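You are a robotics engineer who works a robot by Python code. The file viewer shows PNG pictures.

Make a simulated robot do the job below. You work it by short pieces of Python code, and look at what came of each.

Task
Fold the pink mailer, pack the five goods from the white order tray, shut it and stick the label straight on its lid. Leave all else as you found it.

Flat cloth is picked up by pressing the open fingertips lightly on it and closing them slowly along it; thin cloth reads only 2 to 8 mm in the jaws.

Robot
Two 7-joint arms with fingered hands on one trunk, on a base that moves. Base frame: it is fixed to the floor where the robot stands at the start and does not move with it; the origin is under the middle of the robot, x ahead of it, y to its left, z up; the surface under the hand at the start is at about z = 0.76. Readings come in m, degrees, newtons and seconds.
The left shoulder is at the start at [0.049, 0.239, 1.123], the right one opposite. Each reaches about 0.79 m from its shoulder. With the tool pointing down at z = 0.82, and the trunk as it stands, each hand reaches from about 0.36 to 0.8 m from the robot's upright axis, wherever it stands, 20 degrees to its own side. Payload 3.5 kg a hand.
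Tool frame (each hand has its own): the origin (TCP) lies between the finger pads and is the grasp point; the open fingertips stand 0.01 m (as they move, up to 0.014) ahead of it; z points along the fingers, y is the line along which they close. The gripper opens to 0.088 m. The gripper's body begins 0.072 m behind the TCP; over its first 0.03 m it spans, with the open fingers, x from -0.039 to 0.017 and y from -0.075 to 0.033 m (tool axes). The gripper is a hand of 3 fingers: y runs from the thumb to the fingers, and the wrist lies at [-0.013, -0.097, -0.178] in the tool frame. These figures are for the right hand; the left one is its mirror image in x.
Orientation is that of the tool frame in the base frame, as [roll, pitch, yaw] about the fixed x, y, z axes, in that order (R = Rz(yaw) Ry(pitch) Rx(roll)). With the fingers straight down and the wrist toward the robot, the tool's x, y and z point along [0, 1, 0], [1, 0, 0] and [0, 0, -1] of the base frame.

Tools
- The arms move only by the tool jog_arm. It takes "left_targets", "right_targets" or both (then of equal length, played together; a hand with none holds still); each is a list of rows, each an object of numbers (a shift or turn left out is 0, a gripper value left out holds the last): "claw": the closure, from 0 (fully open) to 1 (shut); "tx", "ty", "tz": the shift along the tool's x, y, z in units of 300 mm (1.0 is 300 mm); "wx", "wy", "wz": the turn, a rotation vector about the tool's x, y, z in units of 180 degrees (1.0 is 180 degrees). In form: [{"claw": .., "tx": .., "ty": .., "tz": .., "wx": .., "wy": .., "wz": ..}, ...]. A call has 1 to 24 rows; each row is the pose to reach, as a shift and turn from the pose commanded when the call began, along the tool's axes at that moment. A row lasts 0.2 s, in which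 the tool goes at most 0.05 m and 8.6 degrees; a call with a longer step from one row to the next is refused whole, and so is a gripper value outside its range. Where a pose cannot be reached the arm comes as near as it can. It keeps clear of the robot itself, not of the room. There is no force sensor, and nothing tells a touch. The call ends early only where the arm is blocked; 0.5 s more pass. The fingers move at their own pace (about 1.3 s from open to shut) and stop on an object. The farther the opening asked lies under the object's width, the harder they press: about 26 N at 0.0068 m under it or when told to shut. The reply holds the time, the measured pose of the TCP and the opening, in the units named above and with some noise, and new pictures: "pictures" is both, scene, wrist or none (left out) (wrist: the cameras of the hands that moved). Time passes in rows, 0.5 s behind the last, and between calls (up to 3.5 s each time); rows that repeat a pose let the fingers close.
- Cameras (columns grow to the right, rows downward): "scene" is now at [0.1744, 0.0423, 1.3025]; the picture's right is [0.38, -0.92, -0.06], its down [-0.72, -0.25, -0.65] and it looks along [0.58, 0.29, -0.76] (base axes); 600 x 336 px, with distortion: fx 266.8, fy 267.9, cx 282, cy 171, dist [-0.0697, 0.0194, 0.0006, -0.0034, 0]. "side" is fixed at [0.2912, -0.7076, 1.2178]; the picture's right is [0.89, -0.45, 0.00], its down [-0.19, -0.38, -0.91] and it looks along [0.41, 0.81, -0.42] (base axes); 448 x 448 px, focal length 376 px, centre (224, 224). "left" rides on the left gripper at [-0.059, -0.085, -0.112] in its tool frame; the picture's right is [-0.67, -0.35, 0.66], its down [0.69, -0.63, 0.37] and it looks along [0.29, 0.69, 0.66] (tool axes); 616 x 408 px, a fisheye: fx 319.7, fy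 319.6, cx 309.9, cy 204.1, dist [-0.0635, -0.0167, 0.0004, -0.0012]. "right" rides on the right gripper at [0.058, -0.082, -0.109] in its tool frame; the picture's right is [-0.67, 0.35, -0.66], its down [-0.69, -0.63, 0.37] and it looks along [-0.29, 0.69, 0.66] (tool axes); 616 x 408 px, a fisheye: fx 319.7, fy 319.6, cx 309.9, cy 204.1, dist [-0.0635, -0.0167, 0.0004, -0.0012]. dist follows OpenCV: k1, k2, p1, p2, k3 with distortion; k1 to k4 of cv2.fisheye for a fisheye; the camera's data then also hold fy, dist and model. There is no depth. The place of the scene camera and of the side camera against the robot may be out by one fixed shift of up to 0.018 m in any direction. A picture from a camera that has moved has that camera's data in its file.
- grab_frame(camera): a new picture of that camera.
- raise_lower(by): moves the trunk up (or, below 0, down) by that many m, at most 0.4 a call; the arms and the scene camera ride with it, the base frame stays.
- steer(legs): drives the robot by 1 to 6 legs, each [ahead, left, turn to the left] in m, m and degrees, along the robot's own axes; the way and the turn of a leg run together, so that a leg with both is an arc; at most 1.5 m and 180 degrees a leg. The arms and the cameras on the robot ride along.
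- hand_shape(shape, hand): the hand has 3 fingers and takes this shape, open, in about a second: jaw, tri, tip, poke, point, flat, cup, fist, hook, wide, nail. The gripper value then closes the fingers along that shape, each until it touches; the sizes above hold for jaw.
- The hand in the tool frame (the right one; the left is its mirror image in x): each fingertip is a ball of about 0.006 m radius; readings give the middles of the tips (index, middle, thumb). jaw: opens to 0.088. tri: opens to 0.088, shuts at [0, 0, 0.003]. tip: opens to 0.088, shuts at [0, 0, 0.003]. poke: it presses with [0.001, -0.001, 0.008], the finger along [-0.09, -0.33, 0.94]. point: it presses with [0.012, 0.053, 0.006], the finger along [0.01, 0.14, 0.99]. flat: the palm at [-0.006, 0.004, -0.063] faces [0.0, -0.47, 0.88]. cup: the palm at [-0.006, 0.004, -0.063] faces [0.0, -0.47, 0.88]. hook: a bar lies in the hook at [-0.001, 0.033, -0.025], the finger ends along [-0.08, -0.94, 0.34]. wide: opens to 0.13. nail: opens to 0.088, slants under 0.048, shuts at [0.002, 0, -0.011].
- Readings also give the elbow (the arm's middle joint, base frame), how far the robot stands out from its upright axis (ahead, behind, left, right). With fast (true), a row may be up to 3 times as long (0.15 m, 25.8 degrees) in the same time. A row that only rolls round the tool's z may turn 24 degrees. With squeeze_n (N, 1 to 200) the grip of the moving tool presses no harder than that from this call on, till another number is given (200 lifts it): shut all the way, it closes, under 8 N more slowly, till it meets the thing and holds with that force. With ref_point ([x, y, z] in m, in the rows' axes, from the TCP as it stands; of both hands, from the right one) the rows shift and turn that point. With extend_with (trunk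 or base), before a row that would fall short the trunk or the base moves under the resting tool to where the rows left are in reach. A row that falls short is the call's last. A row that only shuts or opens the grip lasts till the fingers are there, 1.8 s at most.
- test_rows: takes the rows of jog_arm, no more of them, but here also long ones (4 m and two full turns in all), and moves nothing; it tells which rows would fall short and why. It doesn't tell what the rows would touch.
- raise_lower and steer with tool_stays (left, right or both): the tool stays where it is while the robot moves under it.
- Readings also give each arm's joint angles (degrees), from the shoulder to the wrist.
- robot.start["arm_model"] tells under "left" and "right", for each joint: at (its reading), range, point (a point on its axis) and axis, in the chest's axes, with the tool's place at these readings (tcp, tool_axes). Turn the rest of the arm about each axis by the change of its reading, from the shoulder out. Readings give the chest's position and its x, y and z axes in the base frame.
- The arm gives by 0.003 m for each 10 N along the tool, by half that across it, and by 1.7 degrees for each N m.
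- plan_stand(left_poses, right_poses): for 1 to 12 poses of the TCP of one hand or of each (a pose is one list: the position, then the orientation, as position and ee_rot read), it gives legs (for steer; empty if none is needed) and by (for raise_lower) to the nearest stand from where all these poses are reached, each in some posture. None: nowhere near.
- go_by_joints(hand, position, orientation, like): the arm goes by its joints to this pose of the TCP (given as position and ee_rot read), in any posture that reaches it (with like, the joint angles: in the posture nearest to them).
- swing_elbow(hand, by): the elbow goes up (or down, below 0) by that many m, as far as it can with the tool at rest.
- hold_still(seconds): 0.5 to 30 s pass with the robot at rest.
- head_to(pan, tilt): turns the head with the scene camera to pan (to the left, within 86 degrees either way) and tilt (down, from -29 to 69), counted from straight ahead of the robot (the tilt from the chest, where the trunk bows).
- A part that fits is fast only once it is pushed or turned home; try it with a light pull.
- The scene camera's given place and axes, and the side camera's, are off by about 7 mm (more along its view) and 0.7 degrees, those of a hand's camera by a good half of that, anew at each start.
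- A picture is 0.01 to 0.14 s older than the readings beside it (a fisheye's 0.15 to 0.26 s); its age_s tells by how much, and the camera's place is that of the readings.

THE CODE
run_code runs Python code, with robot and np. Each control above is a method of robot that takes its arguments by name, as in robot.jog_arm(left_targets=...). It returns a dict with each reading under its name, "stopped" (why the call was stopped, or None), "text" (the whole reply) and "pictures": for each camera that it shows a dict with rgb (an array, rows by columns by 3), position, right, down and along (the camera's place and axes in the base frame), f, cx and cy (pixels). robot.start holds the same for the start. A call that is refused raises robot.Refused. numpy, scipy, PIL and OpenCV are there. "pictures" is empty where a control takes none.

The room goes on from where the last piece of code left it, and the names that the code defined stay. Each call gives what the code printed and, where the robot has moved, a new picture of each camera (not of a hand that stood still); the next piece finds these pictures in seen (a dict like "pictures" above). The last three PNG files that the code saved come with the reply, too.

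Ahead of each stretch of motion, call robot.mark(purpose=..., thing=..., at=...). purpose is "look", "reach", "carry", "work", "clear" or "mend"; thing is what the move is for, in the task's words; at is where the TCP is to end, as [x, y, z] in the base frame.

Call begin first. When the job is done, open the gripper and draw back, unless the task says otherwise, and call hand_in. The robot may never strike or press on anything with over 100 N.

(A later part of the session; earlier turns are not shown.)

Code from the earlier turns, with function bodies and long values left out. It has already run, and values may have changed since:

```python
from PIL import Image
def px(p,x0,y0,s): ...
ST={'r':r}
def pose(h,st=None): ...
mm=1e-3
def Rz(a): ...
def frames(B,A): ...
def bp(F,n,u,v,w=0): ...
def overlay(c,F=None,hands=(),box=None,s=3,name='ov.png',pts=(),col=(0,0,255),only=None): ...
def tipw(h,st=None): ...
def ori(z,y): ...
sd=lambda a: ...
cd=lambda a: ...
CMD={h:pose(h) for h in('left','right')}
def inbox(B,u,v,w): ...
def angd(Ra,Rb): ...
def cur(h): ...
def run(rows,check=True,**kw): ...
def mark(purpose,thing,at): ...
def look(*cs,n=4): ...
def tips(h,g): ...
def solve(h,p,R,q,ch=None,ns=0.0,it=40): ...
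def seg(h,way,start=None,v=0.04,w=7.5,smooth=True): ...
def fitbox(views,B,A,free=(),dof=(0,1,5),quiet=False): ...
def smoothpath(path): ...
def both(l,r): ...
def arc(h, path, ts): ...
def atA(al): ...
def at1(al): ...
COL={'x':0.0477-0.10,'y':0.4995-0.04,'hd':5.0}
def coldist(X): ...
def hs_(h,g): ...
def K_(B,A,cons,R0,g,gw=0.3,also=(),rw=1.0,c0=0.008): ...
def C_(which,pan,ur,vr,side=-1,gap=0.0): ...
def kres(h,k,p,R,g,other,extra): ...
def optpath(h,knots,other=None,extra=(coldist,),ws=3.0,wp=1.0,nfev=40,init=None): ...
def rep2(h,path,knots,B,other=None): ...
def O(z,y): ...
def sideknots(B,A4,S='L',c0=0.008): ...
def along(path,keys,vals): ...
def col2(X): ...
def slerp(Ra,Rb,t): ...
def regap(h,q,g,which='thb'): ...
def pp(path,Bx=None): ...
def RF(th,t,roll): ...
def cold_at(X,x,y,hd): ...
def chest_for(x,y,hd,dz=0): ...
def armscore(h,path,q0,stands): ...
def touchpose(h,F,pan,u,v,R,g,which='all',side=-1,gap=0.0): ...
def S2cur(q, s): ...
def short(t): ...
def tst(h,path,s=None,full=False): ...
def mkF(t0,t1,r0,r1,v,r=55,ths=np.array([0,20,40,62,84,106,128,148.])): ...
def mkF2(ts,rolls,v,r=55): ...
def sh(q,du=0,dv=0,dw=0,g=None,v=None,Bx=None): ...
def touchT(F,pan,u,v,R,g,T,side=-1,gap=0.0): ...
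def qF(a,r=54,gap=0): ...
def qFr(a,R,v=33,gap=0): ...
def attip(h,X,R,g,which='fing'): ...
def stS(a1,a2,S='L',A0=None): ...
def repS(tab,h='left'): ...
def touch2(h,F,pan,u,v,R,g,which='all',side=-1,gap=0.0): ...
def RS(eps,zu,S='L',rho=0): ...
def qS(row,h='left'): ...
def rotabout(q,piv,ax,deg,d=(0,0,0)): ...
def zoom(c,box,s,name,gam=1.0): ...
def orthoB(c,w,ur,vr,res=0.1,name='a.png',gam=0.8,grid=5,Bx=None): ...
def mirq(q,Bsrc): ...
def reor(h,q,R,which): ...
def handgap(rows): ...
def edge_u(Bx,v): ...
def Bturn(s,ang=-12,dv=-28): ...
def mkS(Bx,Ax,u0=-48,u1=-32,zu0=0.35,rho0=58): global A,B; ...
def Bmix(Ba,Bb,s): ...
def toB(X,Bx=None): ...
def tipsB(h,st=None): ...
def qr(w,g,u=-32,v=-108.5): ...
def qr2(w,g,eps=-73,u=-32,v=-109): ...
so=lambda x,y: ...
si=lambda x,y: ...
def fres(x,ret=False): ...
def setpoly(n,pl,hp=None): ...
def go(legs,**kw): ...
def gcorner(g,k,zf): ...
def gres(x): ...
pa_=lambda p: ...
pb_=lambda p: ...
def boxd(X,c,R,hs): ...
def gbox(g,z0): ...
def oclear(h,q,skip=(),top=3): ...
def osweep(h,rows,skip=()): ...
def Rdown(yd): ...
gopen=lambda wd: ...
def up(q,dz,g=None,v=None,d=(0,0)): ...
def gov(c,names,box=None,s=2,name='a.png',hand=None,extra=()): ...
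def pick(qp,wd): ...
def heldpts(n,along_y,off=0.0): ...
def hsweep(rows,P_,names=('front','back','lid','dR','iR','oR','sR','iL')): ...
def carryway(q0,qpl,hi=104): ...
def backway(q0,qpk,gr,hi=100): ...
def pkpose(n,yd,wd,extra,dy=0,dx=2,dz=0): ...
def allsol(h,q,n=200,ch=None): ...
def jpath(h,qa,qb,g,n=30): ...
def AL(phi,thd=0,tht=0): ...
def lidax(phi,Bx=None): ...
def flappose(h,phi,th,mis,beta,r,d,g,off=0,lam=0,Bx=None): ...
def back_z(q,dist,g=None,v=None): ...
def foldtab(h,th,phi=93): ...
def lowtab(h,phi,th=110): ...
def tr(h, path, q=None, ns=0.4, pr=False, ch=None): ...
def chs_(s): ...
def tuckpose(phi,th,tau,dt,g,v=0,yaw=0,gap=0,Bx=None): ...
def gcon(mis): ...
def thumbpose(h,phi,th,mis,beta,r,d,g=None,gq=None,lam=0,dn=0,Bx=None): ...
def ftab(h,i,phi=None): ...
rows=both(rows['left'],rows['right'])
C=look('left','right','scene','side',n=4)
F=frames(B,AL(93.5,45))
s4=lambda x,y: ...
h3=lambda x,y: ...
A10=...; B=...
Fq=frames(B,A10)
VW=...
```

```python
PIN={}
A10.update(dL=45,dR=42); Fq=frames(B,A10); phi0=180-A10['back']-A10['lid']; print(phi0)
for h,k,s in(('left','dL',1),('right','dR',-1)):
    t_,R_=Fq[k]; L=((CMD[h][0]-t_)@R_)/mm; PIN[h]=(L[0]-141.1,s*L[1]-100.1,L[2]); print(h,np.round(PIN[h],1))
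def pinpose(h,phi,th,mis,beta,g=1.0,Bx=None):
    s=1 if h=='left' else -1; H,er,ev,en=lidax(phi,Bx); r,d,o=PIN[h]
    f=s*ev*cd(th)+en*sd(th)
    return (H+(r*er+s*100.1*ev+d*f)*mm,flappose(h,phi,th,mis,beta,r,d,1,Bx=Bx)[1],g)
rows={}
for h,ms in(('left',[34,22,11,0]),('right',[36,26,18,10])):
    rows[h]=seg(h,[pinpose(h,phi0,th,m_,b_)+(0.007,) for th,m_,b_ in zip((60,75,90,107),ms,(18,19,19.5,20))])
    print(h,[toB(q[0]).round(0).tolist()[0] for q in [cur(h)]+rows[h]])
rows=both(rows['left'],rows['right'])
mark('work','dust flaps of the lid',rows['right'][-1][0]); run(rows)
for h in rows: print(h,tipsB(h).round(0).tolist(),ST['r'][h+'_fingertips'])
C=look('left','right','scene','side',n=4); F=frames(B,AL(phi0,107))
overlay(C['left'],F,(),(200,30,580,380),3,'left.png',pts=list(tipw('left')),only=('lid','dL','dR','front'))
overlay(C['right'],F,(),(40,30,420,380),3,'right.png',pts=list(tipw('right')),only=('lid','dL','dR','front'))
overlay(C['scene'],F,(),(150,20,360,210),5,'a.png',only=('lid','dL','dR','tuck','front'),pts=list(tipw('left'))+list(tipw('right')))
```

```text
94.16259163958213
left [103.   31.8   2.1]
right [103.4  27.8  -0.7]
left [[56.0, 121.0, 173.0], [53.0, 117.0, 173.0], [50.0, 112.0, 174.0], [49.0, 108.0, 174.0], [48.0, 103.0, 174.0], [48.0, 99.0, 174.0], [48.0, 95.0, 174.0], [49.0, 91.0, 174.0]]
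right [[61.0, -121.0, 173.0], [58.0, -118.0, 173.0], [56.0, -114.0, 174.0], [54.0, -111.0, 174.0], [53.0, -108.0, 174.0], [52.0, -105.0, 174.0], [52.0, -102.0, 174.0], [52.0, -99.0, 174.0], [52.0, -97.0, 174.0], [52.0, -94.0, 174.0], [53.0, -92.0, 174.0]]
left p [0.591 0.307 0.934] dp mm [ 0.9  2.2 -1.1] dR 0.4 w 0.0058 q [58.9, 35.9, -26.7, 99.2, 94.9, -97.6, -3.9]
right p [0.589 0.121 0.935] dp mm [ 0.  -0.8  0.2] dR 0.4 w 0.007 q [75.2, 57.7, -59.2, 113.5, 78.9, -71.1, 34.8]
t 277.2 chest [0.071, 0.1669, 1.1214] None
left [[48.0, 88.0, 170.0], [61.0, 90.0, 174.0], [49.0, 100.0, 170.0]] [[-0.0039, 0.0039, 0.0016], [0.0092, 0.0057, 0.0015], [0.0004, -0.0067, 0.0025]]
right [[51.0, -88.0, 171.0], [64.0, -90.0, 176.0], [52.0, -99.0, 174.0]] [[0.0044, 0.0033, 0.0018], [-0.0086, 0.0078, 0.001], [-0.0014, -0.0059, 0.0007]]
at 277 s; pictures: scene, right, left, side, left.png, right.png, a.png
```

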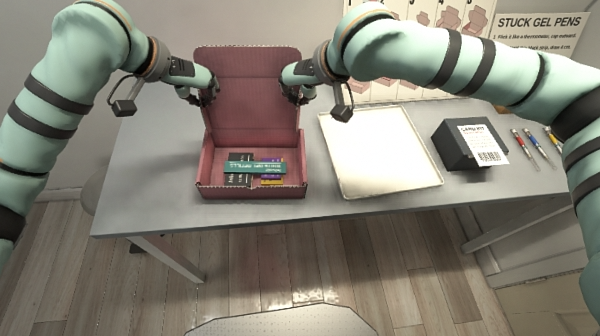

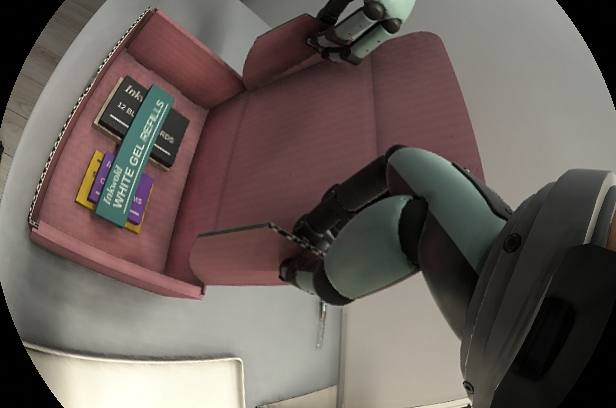

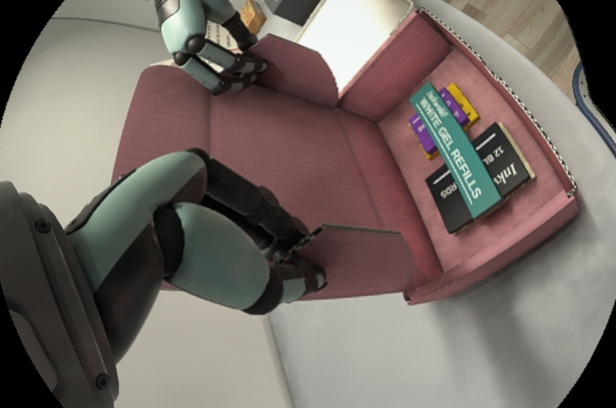

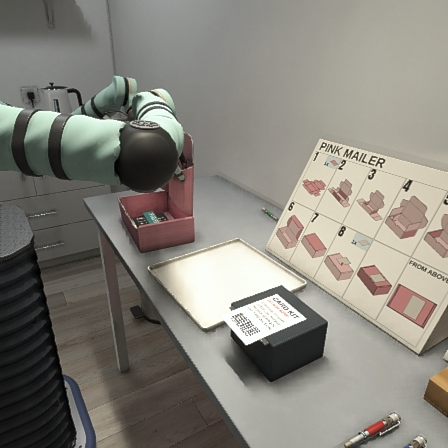

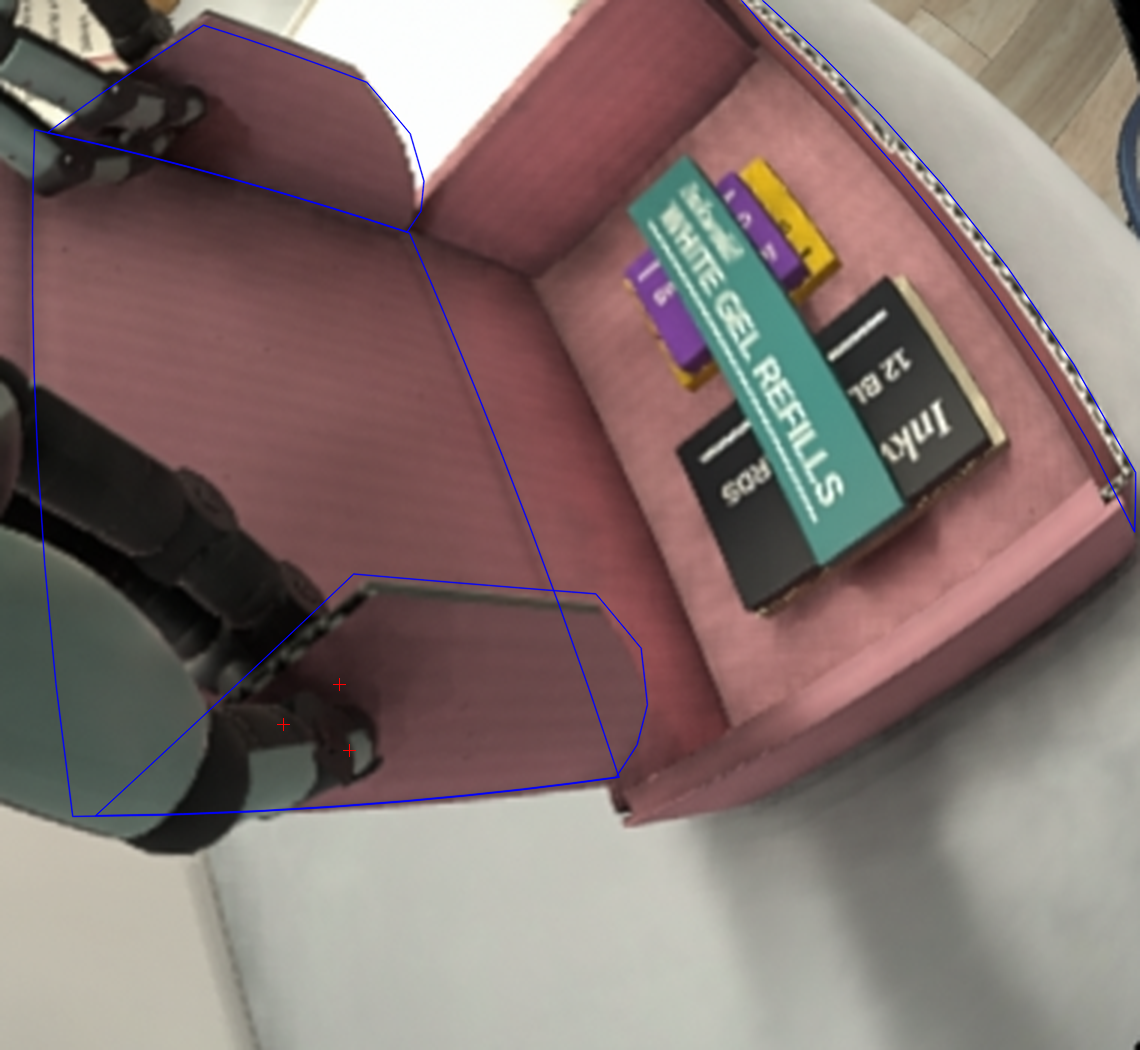

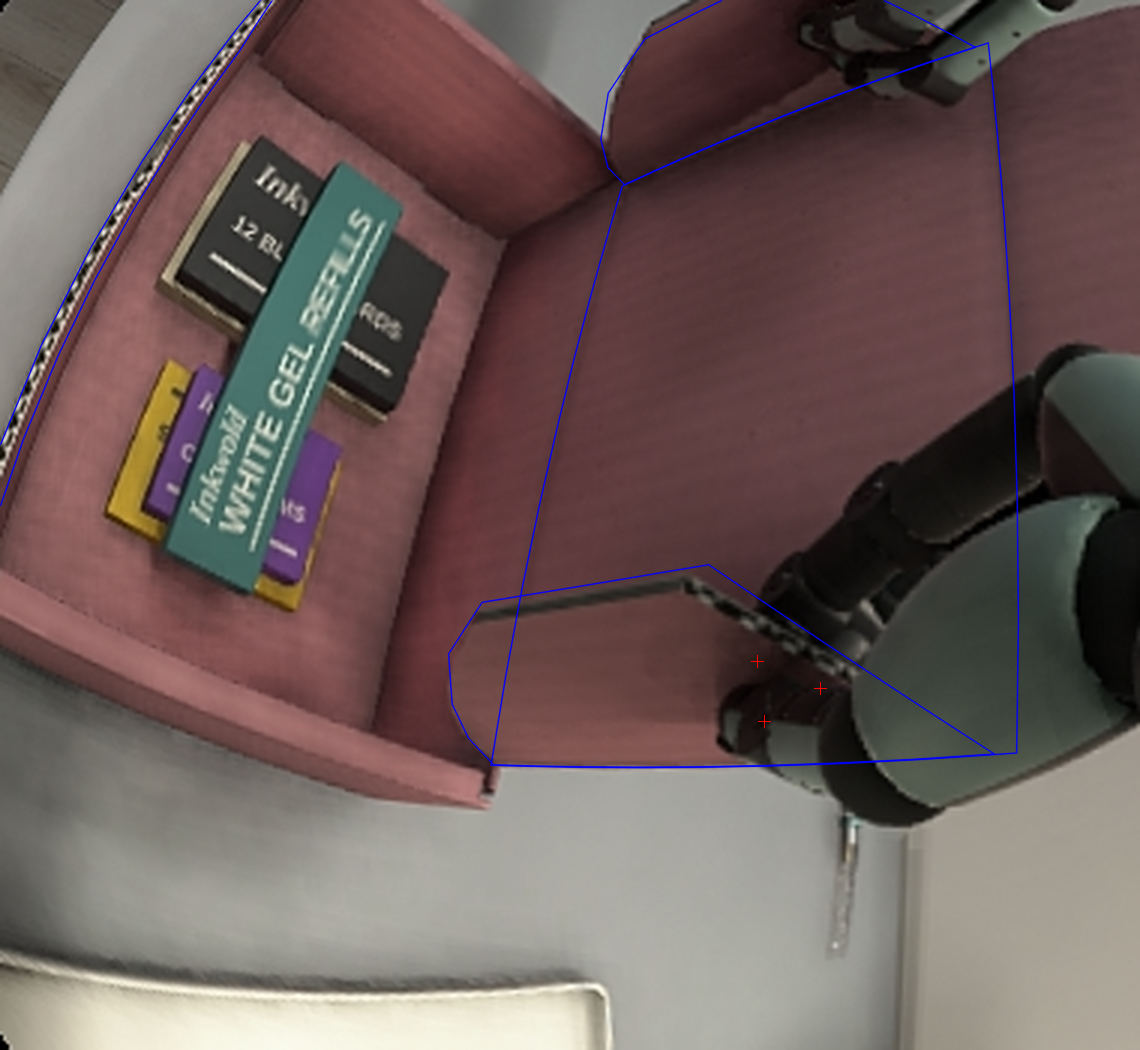

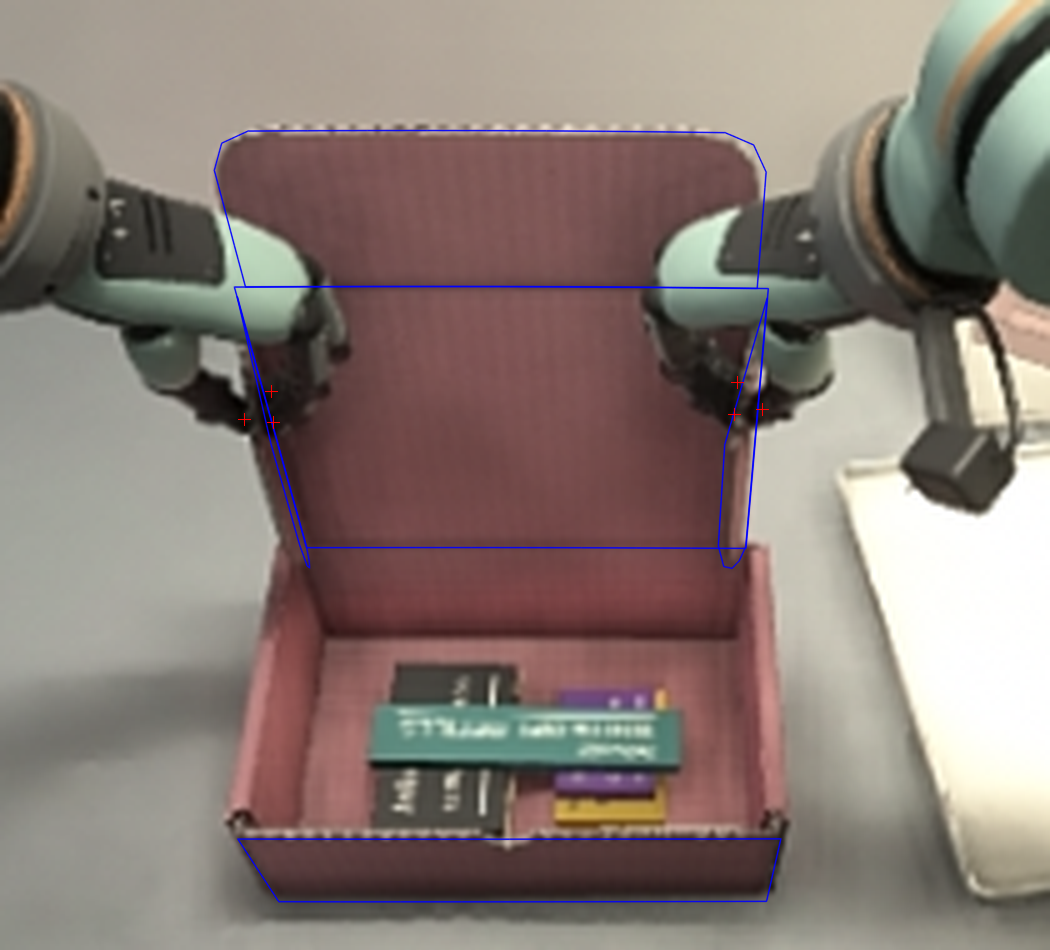

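```python
MS={'left':0,'right':8}
def lowq(h,phi,th=109,g=1.0,dr=-1.0):
    q=pinpose(h,phi,th,MS[h],np.interp(phi,[35,94],[12,20]),g); return (q[0]+lidax(phi)[1]*dr*mm,q[1],g)
rows={h:seg(h,[lowq(h,p_)+(0.011,) for p_ in(86,76,66,58)]) for h in('left','right')}
rows=both(rows['left'],rows['right']); print(len(rows['left']))
mark('work','lid of the mailer',rows['right'][-1][0]); run(rows)
for h in rows: print(h,tipsB(h).round(0).tolist(),ST['r'][h+'_fingertips'])
def views(F,only=('lid','dL','dR','front','tuck'),n=4):
    global C
    C=look('left','right','scene','side',n=n)
    a=overlay(C['left'],F,(),None,1.6,None,pts=list(tipw('left')),only=only); b=overlay(C['right'],F,(),None,1.6,None,pts=list(tipw('right')),only=only)
    Image.fromarray((255*(np.vstack([a,b])/255)**0.8).astype(np.uint8)).save('hands.png')
    overlay(C['scene'],F,(),(150,60,360,240),5,'a.png',only=only,pts=list(tipw('left'))+list(tipw('right')))
    overlay(C['side'],F,(),(70,130,230,270),6,'b.png',only=only+('oR',))
views(frames(B,AL(58,103)))
```

```text
8
left p [0.534 0.309 0.901] dp mm [0.1 3.  0.2] dR 0.4 w 0.0065 q [28.2, 33.1, -22.4, 127.5, 53.3, -70.1, -21.6]
right p [0.53  0.124 0.905] dp mm [-0.9 -0.4  2.2] dR 0.2 w 0.0069 q [56.2, 54.3, -64.5, 135.7, 22.9, -82.0, 53.4]
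t 279.3 chest [0.0695, 0.1669, 1.1215] None
left [[-10.0, 88.0, 136.0], [1.0, 89.0, 147.0], [-6.0, 99.0, 140.0]] [[-0.0051, 0.0029, 0.0003], [0.0097, 0.0068, 0.0009], [0.0034, -0.0057, 0.0015]]
right [[-5.0, -87.0, 142.0], [3.0, -88.0, 151.0], [-5.0, -98.0, 143.0]] [[0.0029, 0.0033, 0.0011], [-0.0086, 0.0078, 0.001], [-0.0031, -0.0056, 0.0016]]
at 279 s; pictures: scene, right, left, side, hands.png, a.png, b.png
```

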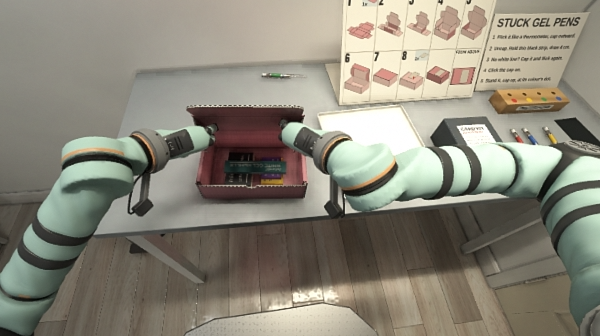

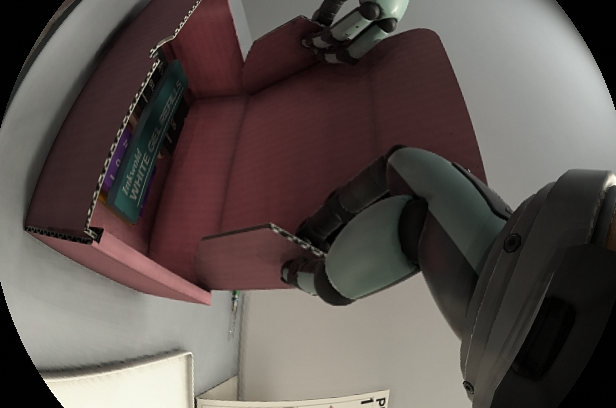

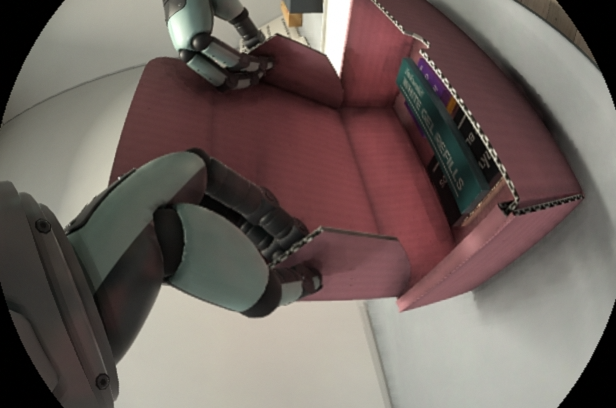

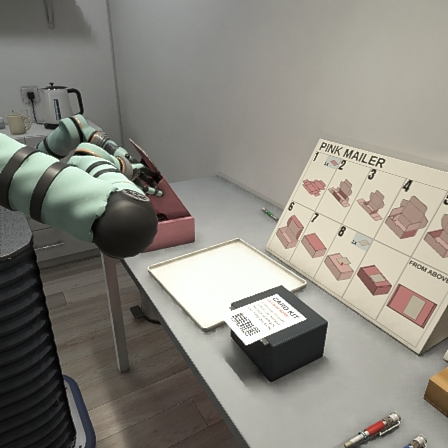

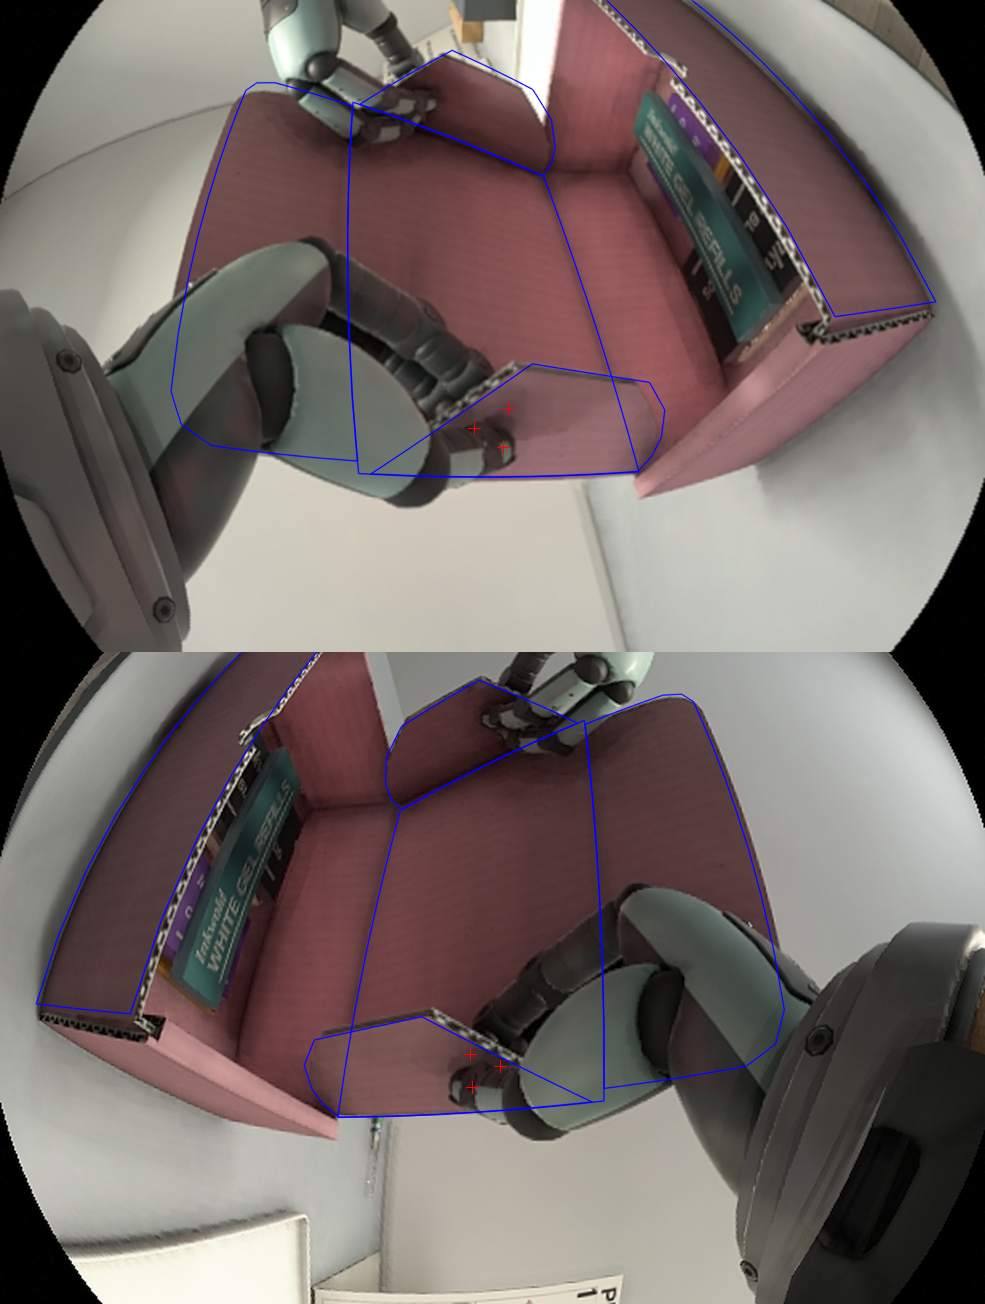

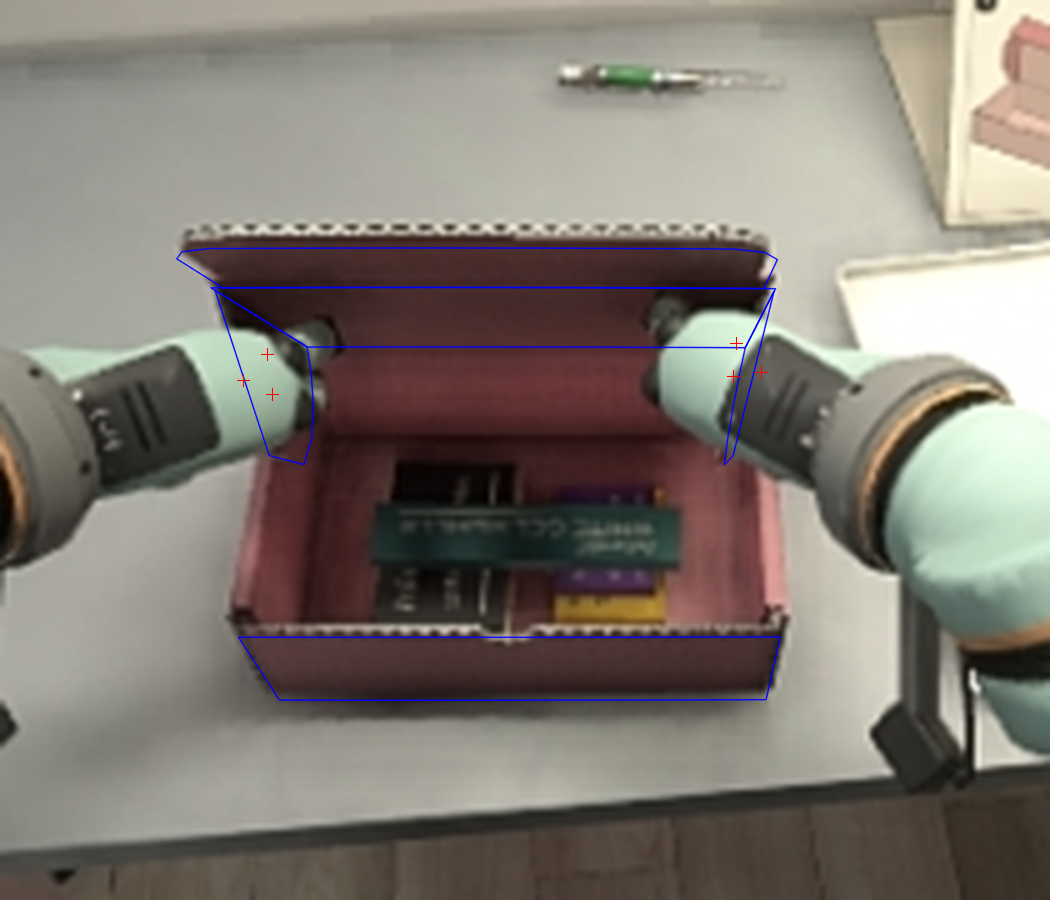

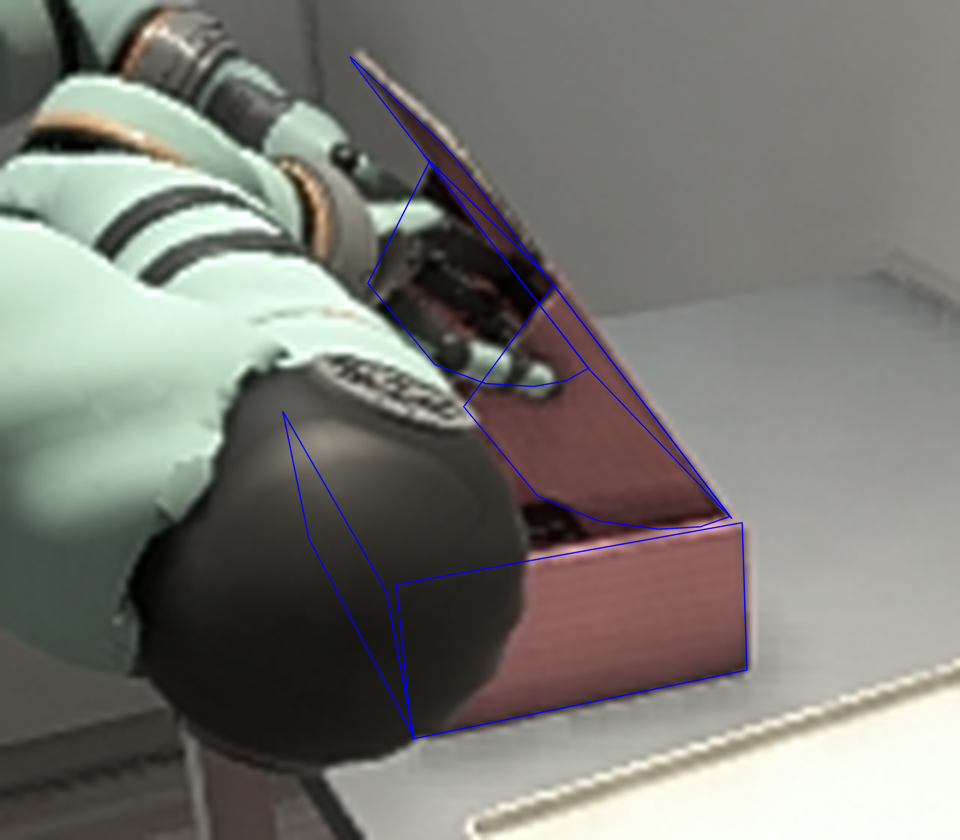

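```python
def lidhold(h,phi,r,v,g,tilt,press=0,Bx=None):
    # digits spread along v, standing on the outside of the lid
    s=1 if h=='left' else -1; H,er,ev,en=lidax(phi,Bx)
    R=(Bx or B)[1]@ori((sd(tilt),0,-cd(tilt)),(0,-s,0)); T=tips(h,g)@R.T; low=(T@en).max()
    return (H+(r*er+v*ev)*mm-en*(0.00725+low-press*mm)-(T.mean(0)-en*(T.mean(0)@en)),R,g)
def Rlab(yaw,dn): return Rz(yaw)@ori((cd(dn),0,-sd(dn)),(sd(dn),0,cd(dn)))
qLab=(np.array([0.508,-0.3133,0.8344]),Rlab(3.9,3),0.7); qPl=(inbox(B,-45,0,86),Rlab(-1.7,9),1.0)
for s_ in [(-0.02,0.16,3),(-0.04,0.13,3),(-0.06,0.15,3),(-0.04,0.10,0)]:
    ch=chs_(s_); print(s_)
    a=tr('left',[cur('left'),lowq('left',36),sh(lowq('left',36),-40,30,10),lidhold('left',36,28,25,0.5,10,-60),lidhold('left',36,28,25,0.5,10)],ch=ch); print('  L hold',a)
    b=tr('right',[cur('right'),lowq('right',36),sh(lowq('right',36),-50,-30,10),tuckpose(36,0,-10,42,0.8,-20,15,30),tuckpose(36,0,-19,42,0.8,-20,15)],ch=ch); print('  R tuck0',b)
    b=tr('right',[tuckpose(36,0,-19,42,0.8,-20,15),tuckpose(36,60,41,42,0.8,-20,15),tuckpose(20,100,38,42,0.6,-20,15)],q=b[0],ch=ch); print('  R tuck1',b)
    c_=tr('right',[tuckpose(20,100,38,42,0.6,-20,15),back_z(qLab,50),qLab],q=b[0],ch=ch); print('  R label',c_)
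    d_=tr('right',[qLab,back_z(up(qLab,30),40),up(qPl,30),qPl],q=c_[0],ch=ch); print('  R place',d_)
```

```text
(-0.02, 0.16, 3)
  L hold (array([ 71.,  28., -42.,  59., 110., -84., -42.]), np.float64(0.0), 19, array([0.32, 0.47, 1.02]))
  R tuck0 (array([  60.,  -22.,   11.,   99.,   39., -163.,   70.]), np.float64(132.9), 1, array([0.26, 0.09, 0.94]))
  R tuck1 (array([ 42.,  25., -68., 116.,  -6., -94., 105.]), np.float64(42.6), 1, array([ 0.24, -0.15,  0.88]))
  R label (array([  9.,  59., -32.,  70., -90., -85., 171.]), np.float64(115.5), 1, array([ 0.1 , -0.32,  0.94]))
  R place (array([ 28.,   0., -53.,  75., -84., -83., 132.]), np.float64(104.6), 1, array([ 0.16, -0.04,  0.83]))
(-0.04, 0.13, 3)
  L hold (array([ 74.,  28., -41.,  50., 114., -86., -49.]), np.float64(0.0), 24, array([0.31, 0.44, 1.03]))
  R tuck0 (array([  64.,  -22.,    4.,   87.,   53., -163.,   84.]), np.float64(39.7), 1, array([0.24, 0.07, 0.96]))
  R tuck1 (array([ 49.,  22., -71., 108.,  -2., -95., 110.]), np.float64(0.0), 3, array([ 0.25, -0.15,  0.9 ]))
  R label (array([ 13.,  57., -34.,  71., -90., -82., 171.]), np.float64(98.5), 1, array([ 0.1 , -0.34,  0.94]))
  R place (array([ 34.,  -5., -53.,  64., -82., -85., 135.]), np.float64(85.7), 1, array([ 0.17, -0.03,  0.85]))
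(-0.06, 0.15, 3)
  L hold (array([ 93.,  10., -35.,   3., 116., -89., -75.]), np.float64(53.6), 1, array([0.31, 0.34, 1.11]))
  R tuck0 (array([  75.,   14.,  -35.,   86.,   97., -143.,  106.]), np.float64(0.0), 18, array([ 0.31, -0.05,  1.01]))
  R tuck1 (array([ 55.,  28., -75., 109.,   2., -94., 116.]), np.float64(0.0), 26, array([ 0.26, -0.15,  0.93]))
  R label (array([ 17.,  57., -36.,  64., -90., -82., 171.]), np.float64(114.9), 1, array([ 0.1 , -0.32,  0.94]))
  R place (array([ 35.,  -2., -51.,  65., -82., -83., 136.]), np.float64(100.4), 1, array([ 0.15, -0.03,  0.85]))
(-0.04, 0.1, 0)
  L hold (array([ 69.,  37., -41.,  57., 118., -86., -49.]), np.float64(0.0), 24, array([0.31, 0.44, 1.03]))
  R tuck0 (array([  74.,   -5.,  -26.,   77.,   84., -151.,  103.]), np.float64(0.0), 13, array([ 0.3 , -0.03,  1.  ]))
  R tuck1 (array([  61.,   16.,  -81.,  101.,    7., -100.,  121.]), np.float64(0.0), 21, array([ 0.28, -0.15,  0.93]))
  R label (array([ 18.,  54., -39.,  73., -90., -81., 171.]), np.float64(79.3), 1, array([ 0.1 , -0.37,  0.93]))
  R place (array([ 41., -13., -56.,  51., -79., -89., 140.]), np.float64(65.1), 1, array([ 0.17, -0.03,  0.87]))
at 279 s; pictures: none, as the robot has not moved
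```

```python
for s_ in [(-0.04,0.10,0)]:
    ch=chs_(s_)
    for nm,q in [('pick',qLab),('pick yaw25',(qLab[0],Rz(25)@qLab[1])),('place',qPl),('place yaw25',(qPl[0],Rz(25)@qPl[1])),('place yaw45',(qPl[0],Rz(45)@qPl[1]))]:
        print(s_,nm); allsol('right',q,ch=ch)
```

```text
(-0.04, 0.1, 0) pick
   [ 27.  59. -58.  71.  51.  94. -38.] marg 69 elbow [ 0.13 -0.37  0.95]
   [ 16.  49. -31.  70.  36.  77. -27.] marg 68 elbow [ 0.09 -0.35  0.91]
   [11. 34. -5. 70. 10. 63. -7.] marg 57 elbow [ 0.07 -0.3   0.86]
   [ 41.  63. -84.  71.  59. 110. -47.] marg 54 elbow [ 0.17 -0.38  0.98]
   [ 12.  22.  13.  70. -16.  59.   9.] marg 45 elbow [ 0.07 -0.25  0.84]
   [  56.   61. -111.   71.   65.  128.  -54.] marg 36 elbow [ 0.21 -0.36  1.01]
   [  58.   60. -116.   71.  -18. -131. -140.] marg 31 elbow [ 0.22 -0.36  1.01]
   [ 18.   7.  38.  70. -54.  66.  28.] marg 30 elbow [ 0.09 -0.19  0.82]
(-0.04, 0.1, 0) pick yaw25
   [ 45.  58. -90.  48.  40. 116. -18.] marg 46 elbow [ 0.19 -0.36  0.97]
   [  41.   58.  -79.   48.  -73. -111. -122.] marg 46 elbow [ 0.18 -0.36  0.97]
   [ 34.  56. -62.  48.  26. 104.  -8.] marg 46 elbow [ 0.16 -0.36  0.95]
   [  29.   53.  -46.   47. -106.  -97. -122.] marg 45 elbow [ 0.14 -0.35  0.93]
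   [ 25.  23.  33.  47. -66.  95.  32.] marg 45 elbow [ 0.14 -0.26  0.86]
   [ 25.  49. -33.  47.   5.  93.   5.] marg 45 elbow [ 0.13 -0.34  0.92]
   [ 22.  31.  12.  47. -41.  89.  25.] marg 45 elbow [ 0.13 -0.29  0.87]
   [ 32.  16.  55.  47. -94. 105.  34.] marg 39 elbow [ 0.16 -0.23  0.86]
(-0.04, 0.1, 0) place
   [  62.   -7.  -92.   52.   78.  119. -104.] marg 16 elbow [ 0.24 -0.03  0.92]
   [  60.   -7.  -89.   52.  -26. -117.  155.] marg 16 elbow [ 0.24 -0.03  0.92]
   [  50.   -8.  -73.   51.  -52. -103.  146.] marg 15 elbow [ 0.21 -0.04  0.89]
   [  77.  -11. -118.   51.  101.  138. -104.] marg 12 elbow [0.27 0.   0.97]
   [ 44. -11. -61.  51.  53.  93. -95.] marg 12 elbow [ 0.18 -0.03  0.88]
   [ 40. -13. -56.  51. -80. -89. 140.] marg 10 elbow [ 0.17 -0.03  0.87]
   [  85.  -16. -133.   51.   52. -143. -165.] marg 7 elbow [0.26 0.03 1.  ]
(-0.04, 0.1, 0) place yaw25
   [ 60.   9. -91.  68.  77.  93. -80.] marg 32 elbow [ 0.27 -0.11  0.92]
   [ 43.   5. -65.  68.  58.  69. -71.] marg 28 elbow [ 0.2  -0.12  0.87]
   [  79.    4. -119.   68.   94.  119.  -82.] marg 27 elbow [ 0.3  -0.07  0.99]
   [ 39.   3. -60.  68. -92. -63. 147.] marg 25 elbow [ 0.19 -0.11  0.86]
   [ 51.   8. -78.  68. -66. -81. 150.] marg 22 elbow [ 0.23 -0.12  0.89]
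   [  30.   -4.  -45.   67. -118.  -51.  151.] marg 19 elbow [ 0.14 -0.09  0.84]
   [ 28.  -7. -39.  67.  26.  48. -50.] marg 16 elbow [ 0.13 -0.07  0.84]
   [ 64.   9. -96.  68. -40. -98. 160.] marg 12 elbow [ 0.27 -0.11  0.93]
(-0.04, 0.1, 0) place yaw45
   [ 61.  17. -91.  69.  68.  76. -52.] marg 40 elbow [ 0.28 -0.15  0.93]
   [ 45.  13. -63.  69.  45.  54. -38.] marg 36 elbow [ 0.22 -0.15  0.88]
   [ 34.   4. -43.  68.  15.  42. -18.] marg 27 elbow [ 0.17 -0.12  0.85]
   [  81.   10. -123.   68.   87.  106.  -58.] marg 24 elbow [ 0.32 -0.1   1.  ]
   [ 27.  -5. -28.  68. -18.  40.   3.] marg 18 elbow [ 0.13 -0.09  0.84]
   [  88.    5. -135.   68.   -9. -116. -160.] marg 12 elbow [ 0.32 -0.06  1.03]
   [  23.  -16.  -12.   67.  151.  -46. -136.] marg 7 elbow [ 0.11 -0.04  0.84]
   [  31.    0.  -37.   68. -158.  -40. -168.] marg 4 elbow [ 0.15 -0.11  0.84]
at 279 s; pictures: none, as the robot has not moved
```

```python
def tuckpose(phi,th,tau,dt,g,v=0,roll=0,gap=0,Bx=None):
    Bx=Bx or B; Fq=frames(Bx,AL(phi,90,th)); X=bp(Fq,'tuck',278.7+dt,v)-Fq['tuck'][1][:,2]*(7.25+gap)*mm
    R=Bx[1]@ori((sd(tau),0,-cd(tau)),(cd(tau),0,sd(tau)))@Rz(-roll)
    return attip('right',X,R,g,'fing')
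for s_ in [(-0.045,0.145,0),(-0.035,0.16,0)]:
    ch=chs_(s_); print(s_)
    a=tr('left',[cur('left'),lowq('left',36),sh(lowq('left',36),-40,30,10),lidhold('left',36,28,25,0.5,12,-60),lidhold('left',36,28,25,0.5,12)],ch=ch); print('  L hold',a)
    b=tr('right',[cur('right'),lowq('right',36),sh(lowq('right',36),-50,-30,10),tuckpose(36,0,0,42,0.8,-20,20,25),tuckpose(36,0,0,42,0.8,-20,20)],ch=ch); print('  R tuck0',b)
    b=tr('right',[tuckpose(36,0,0,42,0.8,-20,20),tuckpose(36,60,40,42,0.8,-20,20),tuckpose(20,100,38,42,0.6,-20,20)],q=b[0],ch=ch); print('  R tuck1',b)
    print('  label',solve('right',*qLab[:2],[20,52,-40,65,40,85,-30],ch=ch,ns=0.3)); print('  place',solve('right',*qPl[:2],[50,0,-70,60,60,95,-95],ch=ch,ns=0.3))
print(toB(tuckpose(36,0,0,42,0.8,-20,20)[0]),(B[1].T@tuckpose(36,0,0,42,0.8,-20,20)[1]).round(2))
```

```text
(-0.045, 0.145, 0)
  L hold (array([ 70.,  32., -40.,  57., 111., -83., -47.]), np.float64(0.0), 22, array([0.31, 0.46, 1.02]))
  R tuck0 (array([  62.,    7.,  -33.,  103.,   67., -134.,   89.]), np.float64(0.0), 18, array([ 0.28, -0.06,  0.95]))
  R tuck1 (array([ 55.,  21., -75., 107.,   5., -99., 103.]), np.float64(0.0), 28, array([ 0.26, -0.13,  0.92]))
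  label (array([ 21.484,  54.302, -41.155,  61.067,  40.194,  85.378, -23.413]), np.float64(1.2580249095327773e-09), np.float64(59.066537472082864))
  place (array([ 45.72 ,   0.616, -70.04 ,  63.615,  62.052,  99.019, -99.776]), np.float64(1.7834015043908657e-09), np.float64(23.61574938710053))
(-0.035, 0.16, 0)
  L hold (array([ 69.,  32., -40.,  61., 109., -83., -43.]), np.float64(0.0), 20, array([0.32, 0.48, 1.01]))
  R tuck0 (array([  60.,    8.,  -33.,  107.,   70., -138.,   92.]), np.float64(0.0), 15, array([ 0.29, -0.06,  0.94]))
  R tuck1 (array([  54.,   24.,  -76.,  110.,    5., -100.,  103.]), np.float64(0.0), 24, array([ 0.26, -0.13,  0.92]))
  label (array([ 20.324,  55.572, -41.062,  60.31 ,  39.567,  87.031, -22.043]), np.float64(1.4677184680307849e-09), np.float64(58.309796049968455))
  place (array([  43.164,    3.761,  -69.85 ,   69.249,   60.958,   98.715, -101.499]), np.float64(7.665102960634147e-10), np.float64(26.761394189647334))
[[-83.546 -23.148 183.095]] [[-0.34  0.94  0.  ]
 [ 0.94  0.34  0.  ]
 [ 0.    0.   -1.  ]]
at 279 s; pictures: none, as the robot has not moved
```

```python
dp0={h:pose(h)[0]-CMD[h][0] for h in CMD}; P0={h:pose(h) for h in CMD}; CM0=dict(CMD)
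mark('work','lid of the mailer',CMD['right'][0])
r=robot.steer(legs=[[-0.091,-0.0085,-5.7]],tool_stays='both'); ST['r']=r; print(r['stopped'],r['robot x, y, heading'],r['t'])
x_,y_,h_=r['robot x, y, heading']; COL.update(x=x_,y=y_,hd=h_)
for h in CMD: print(h,'moved',((pose(h)[0]-P0[h][0])/mm).round(1),round(angd(pose(h)[1],P0[h][1]),1),r[h+'_joint angles'])
views(frames(B,AL(58,103)))
```

```text
None [-0.0477, 0.1535, -0.1] 281.9
left moved [ 0.5 -0.2 -0.2] 0.2 [33.1, 37.0, -16.9, 112.9, 59.3, -62.5, -30.1]
right moved [ 0.7  1.1 -1.8] 0.4 [68.3, 44.5, -67.3, 111.3, 24.9, -62.0, 42.4]
at 282 s; pictures: scene, side, hands.png, a.png, b.png
```

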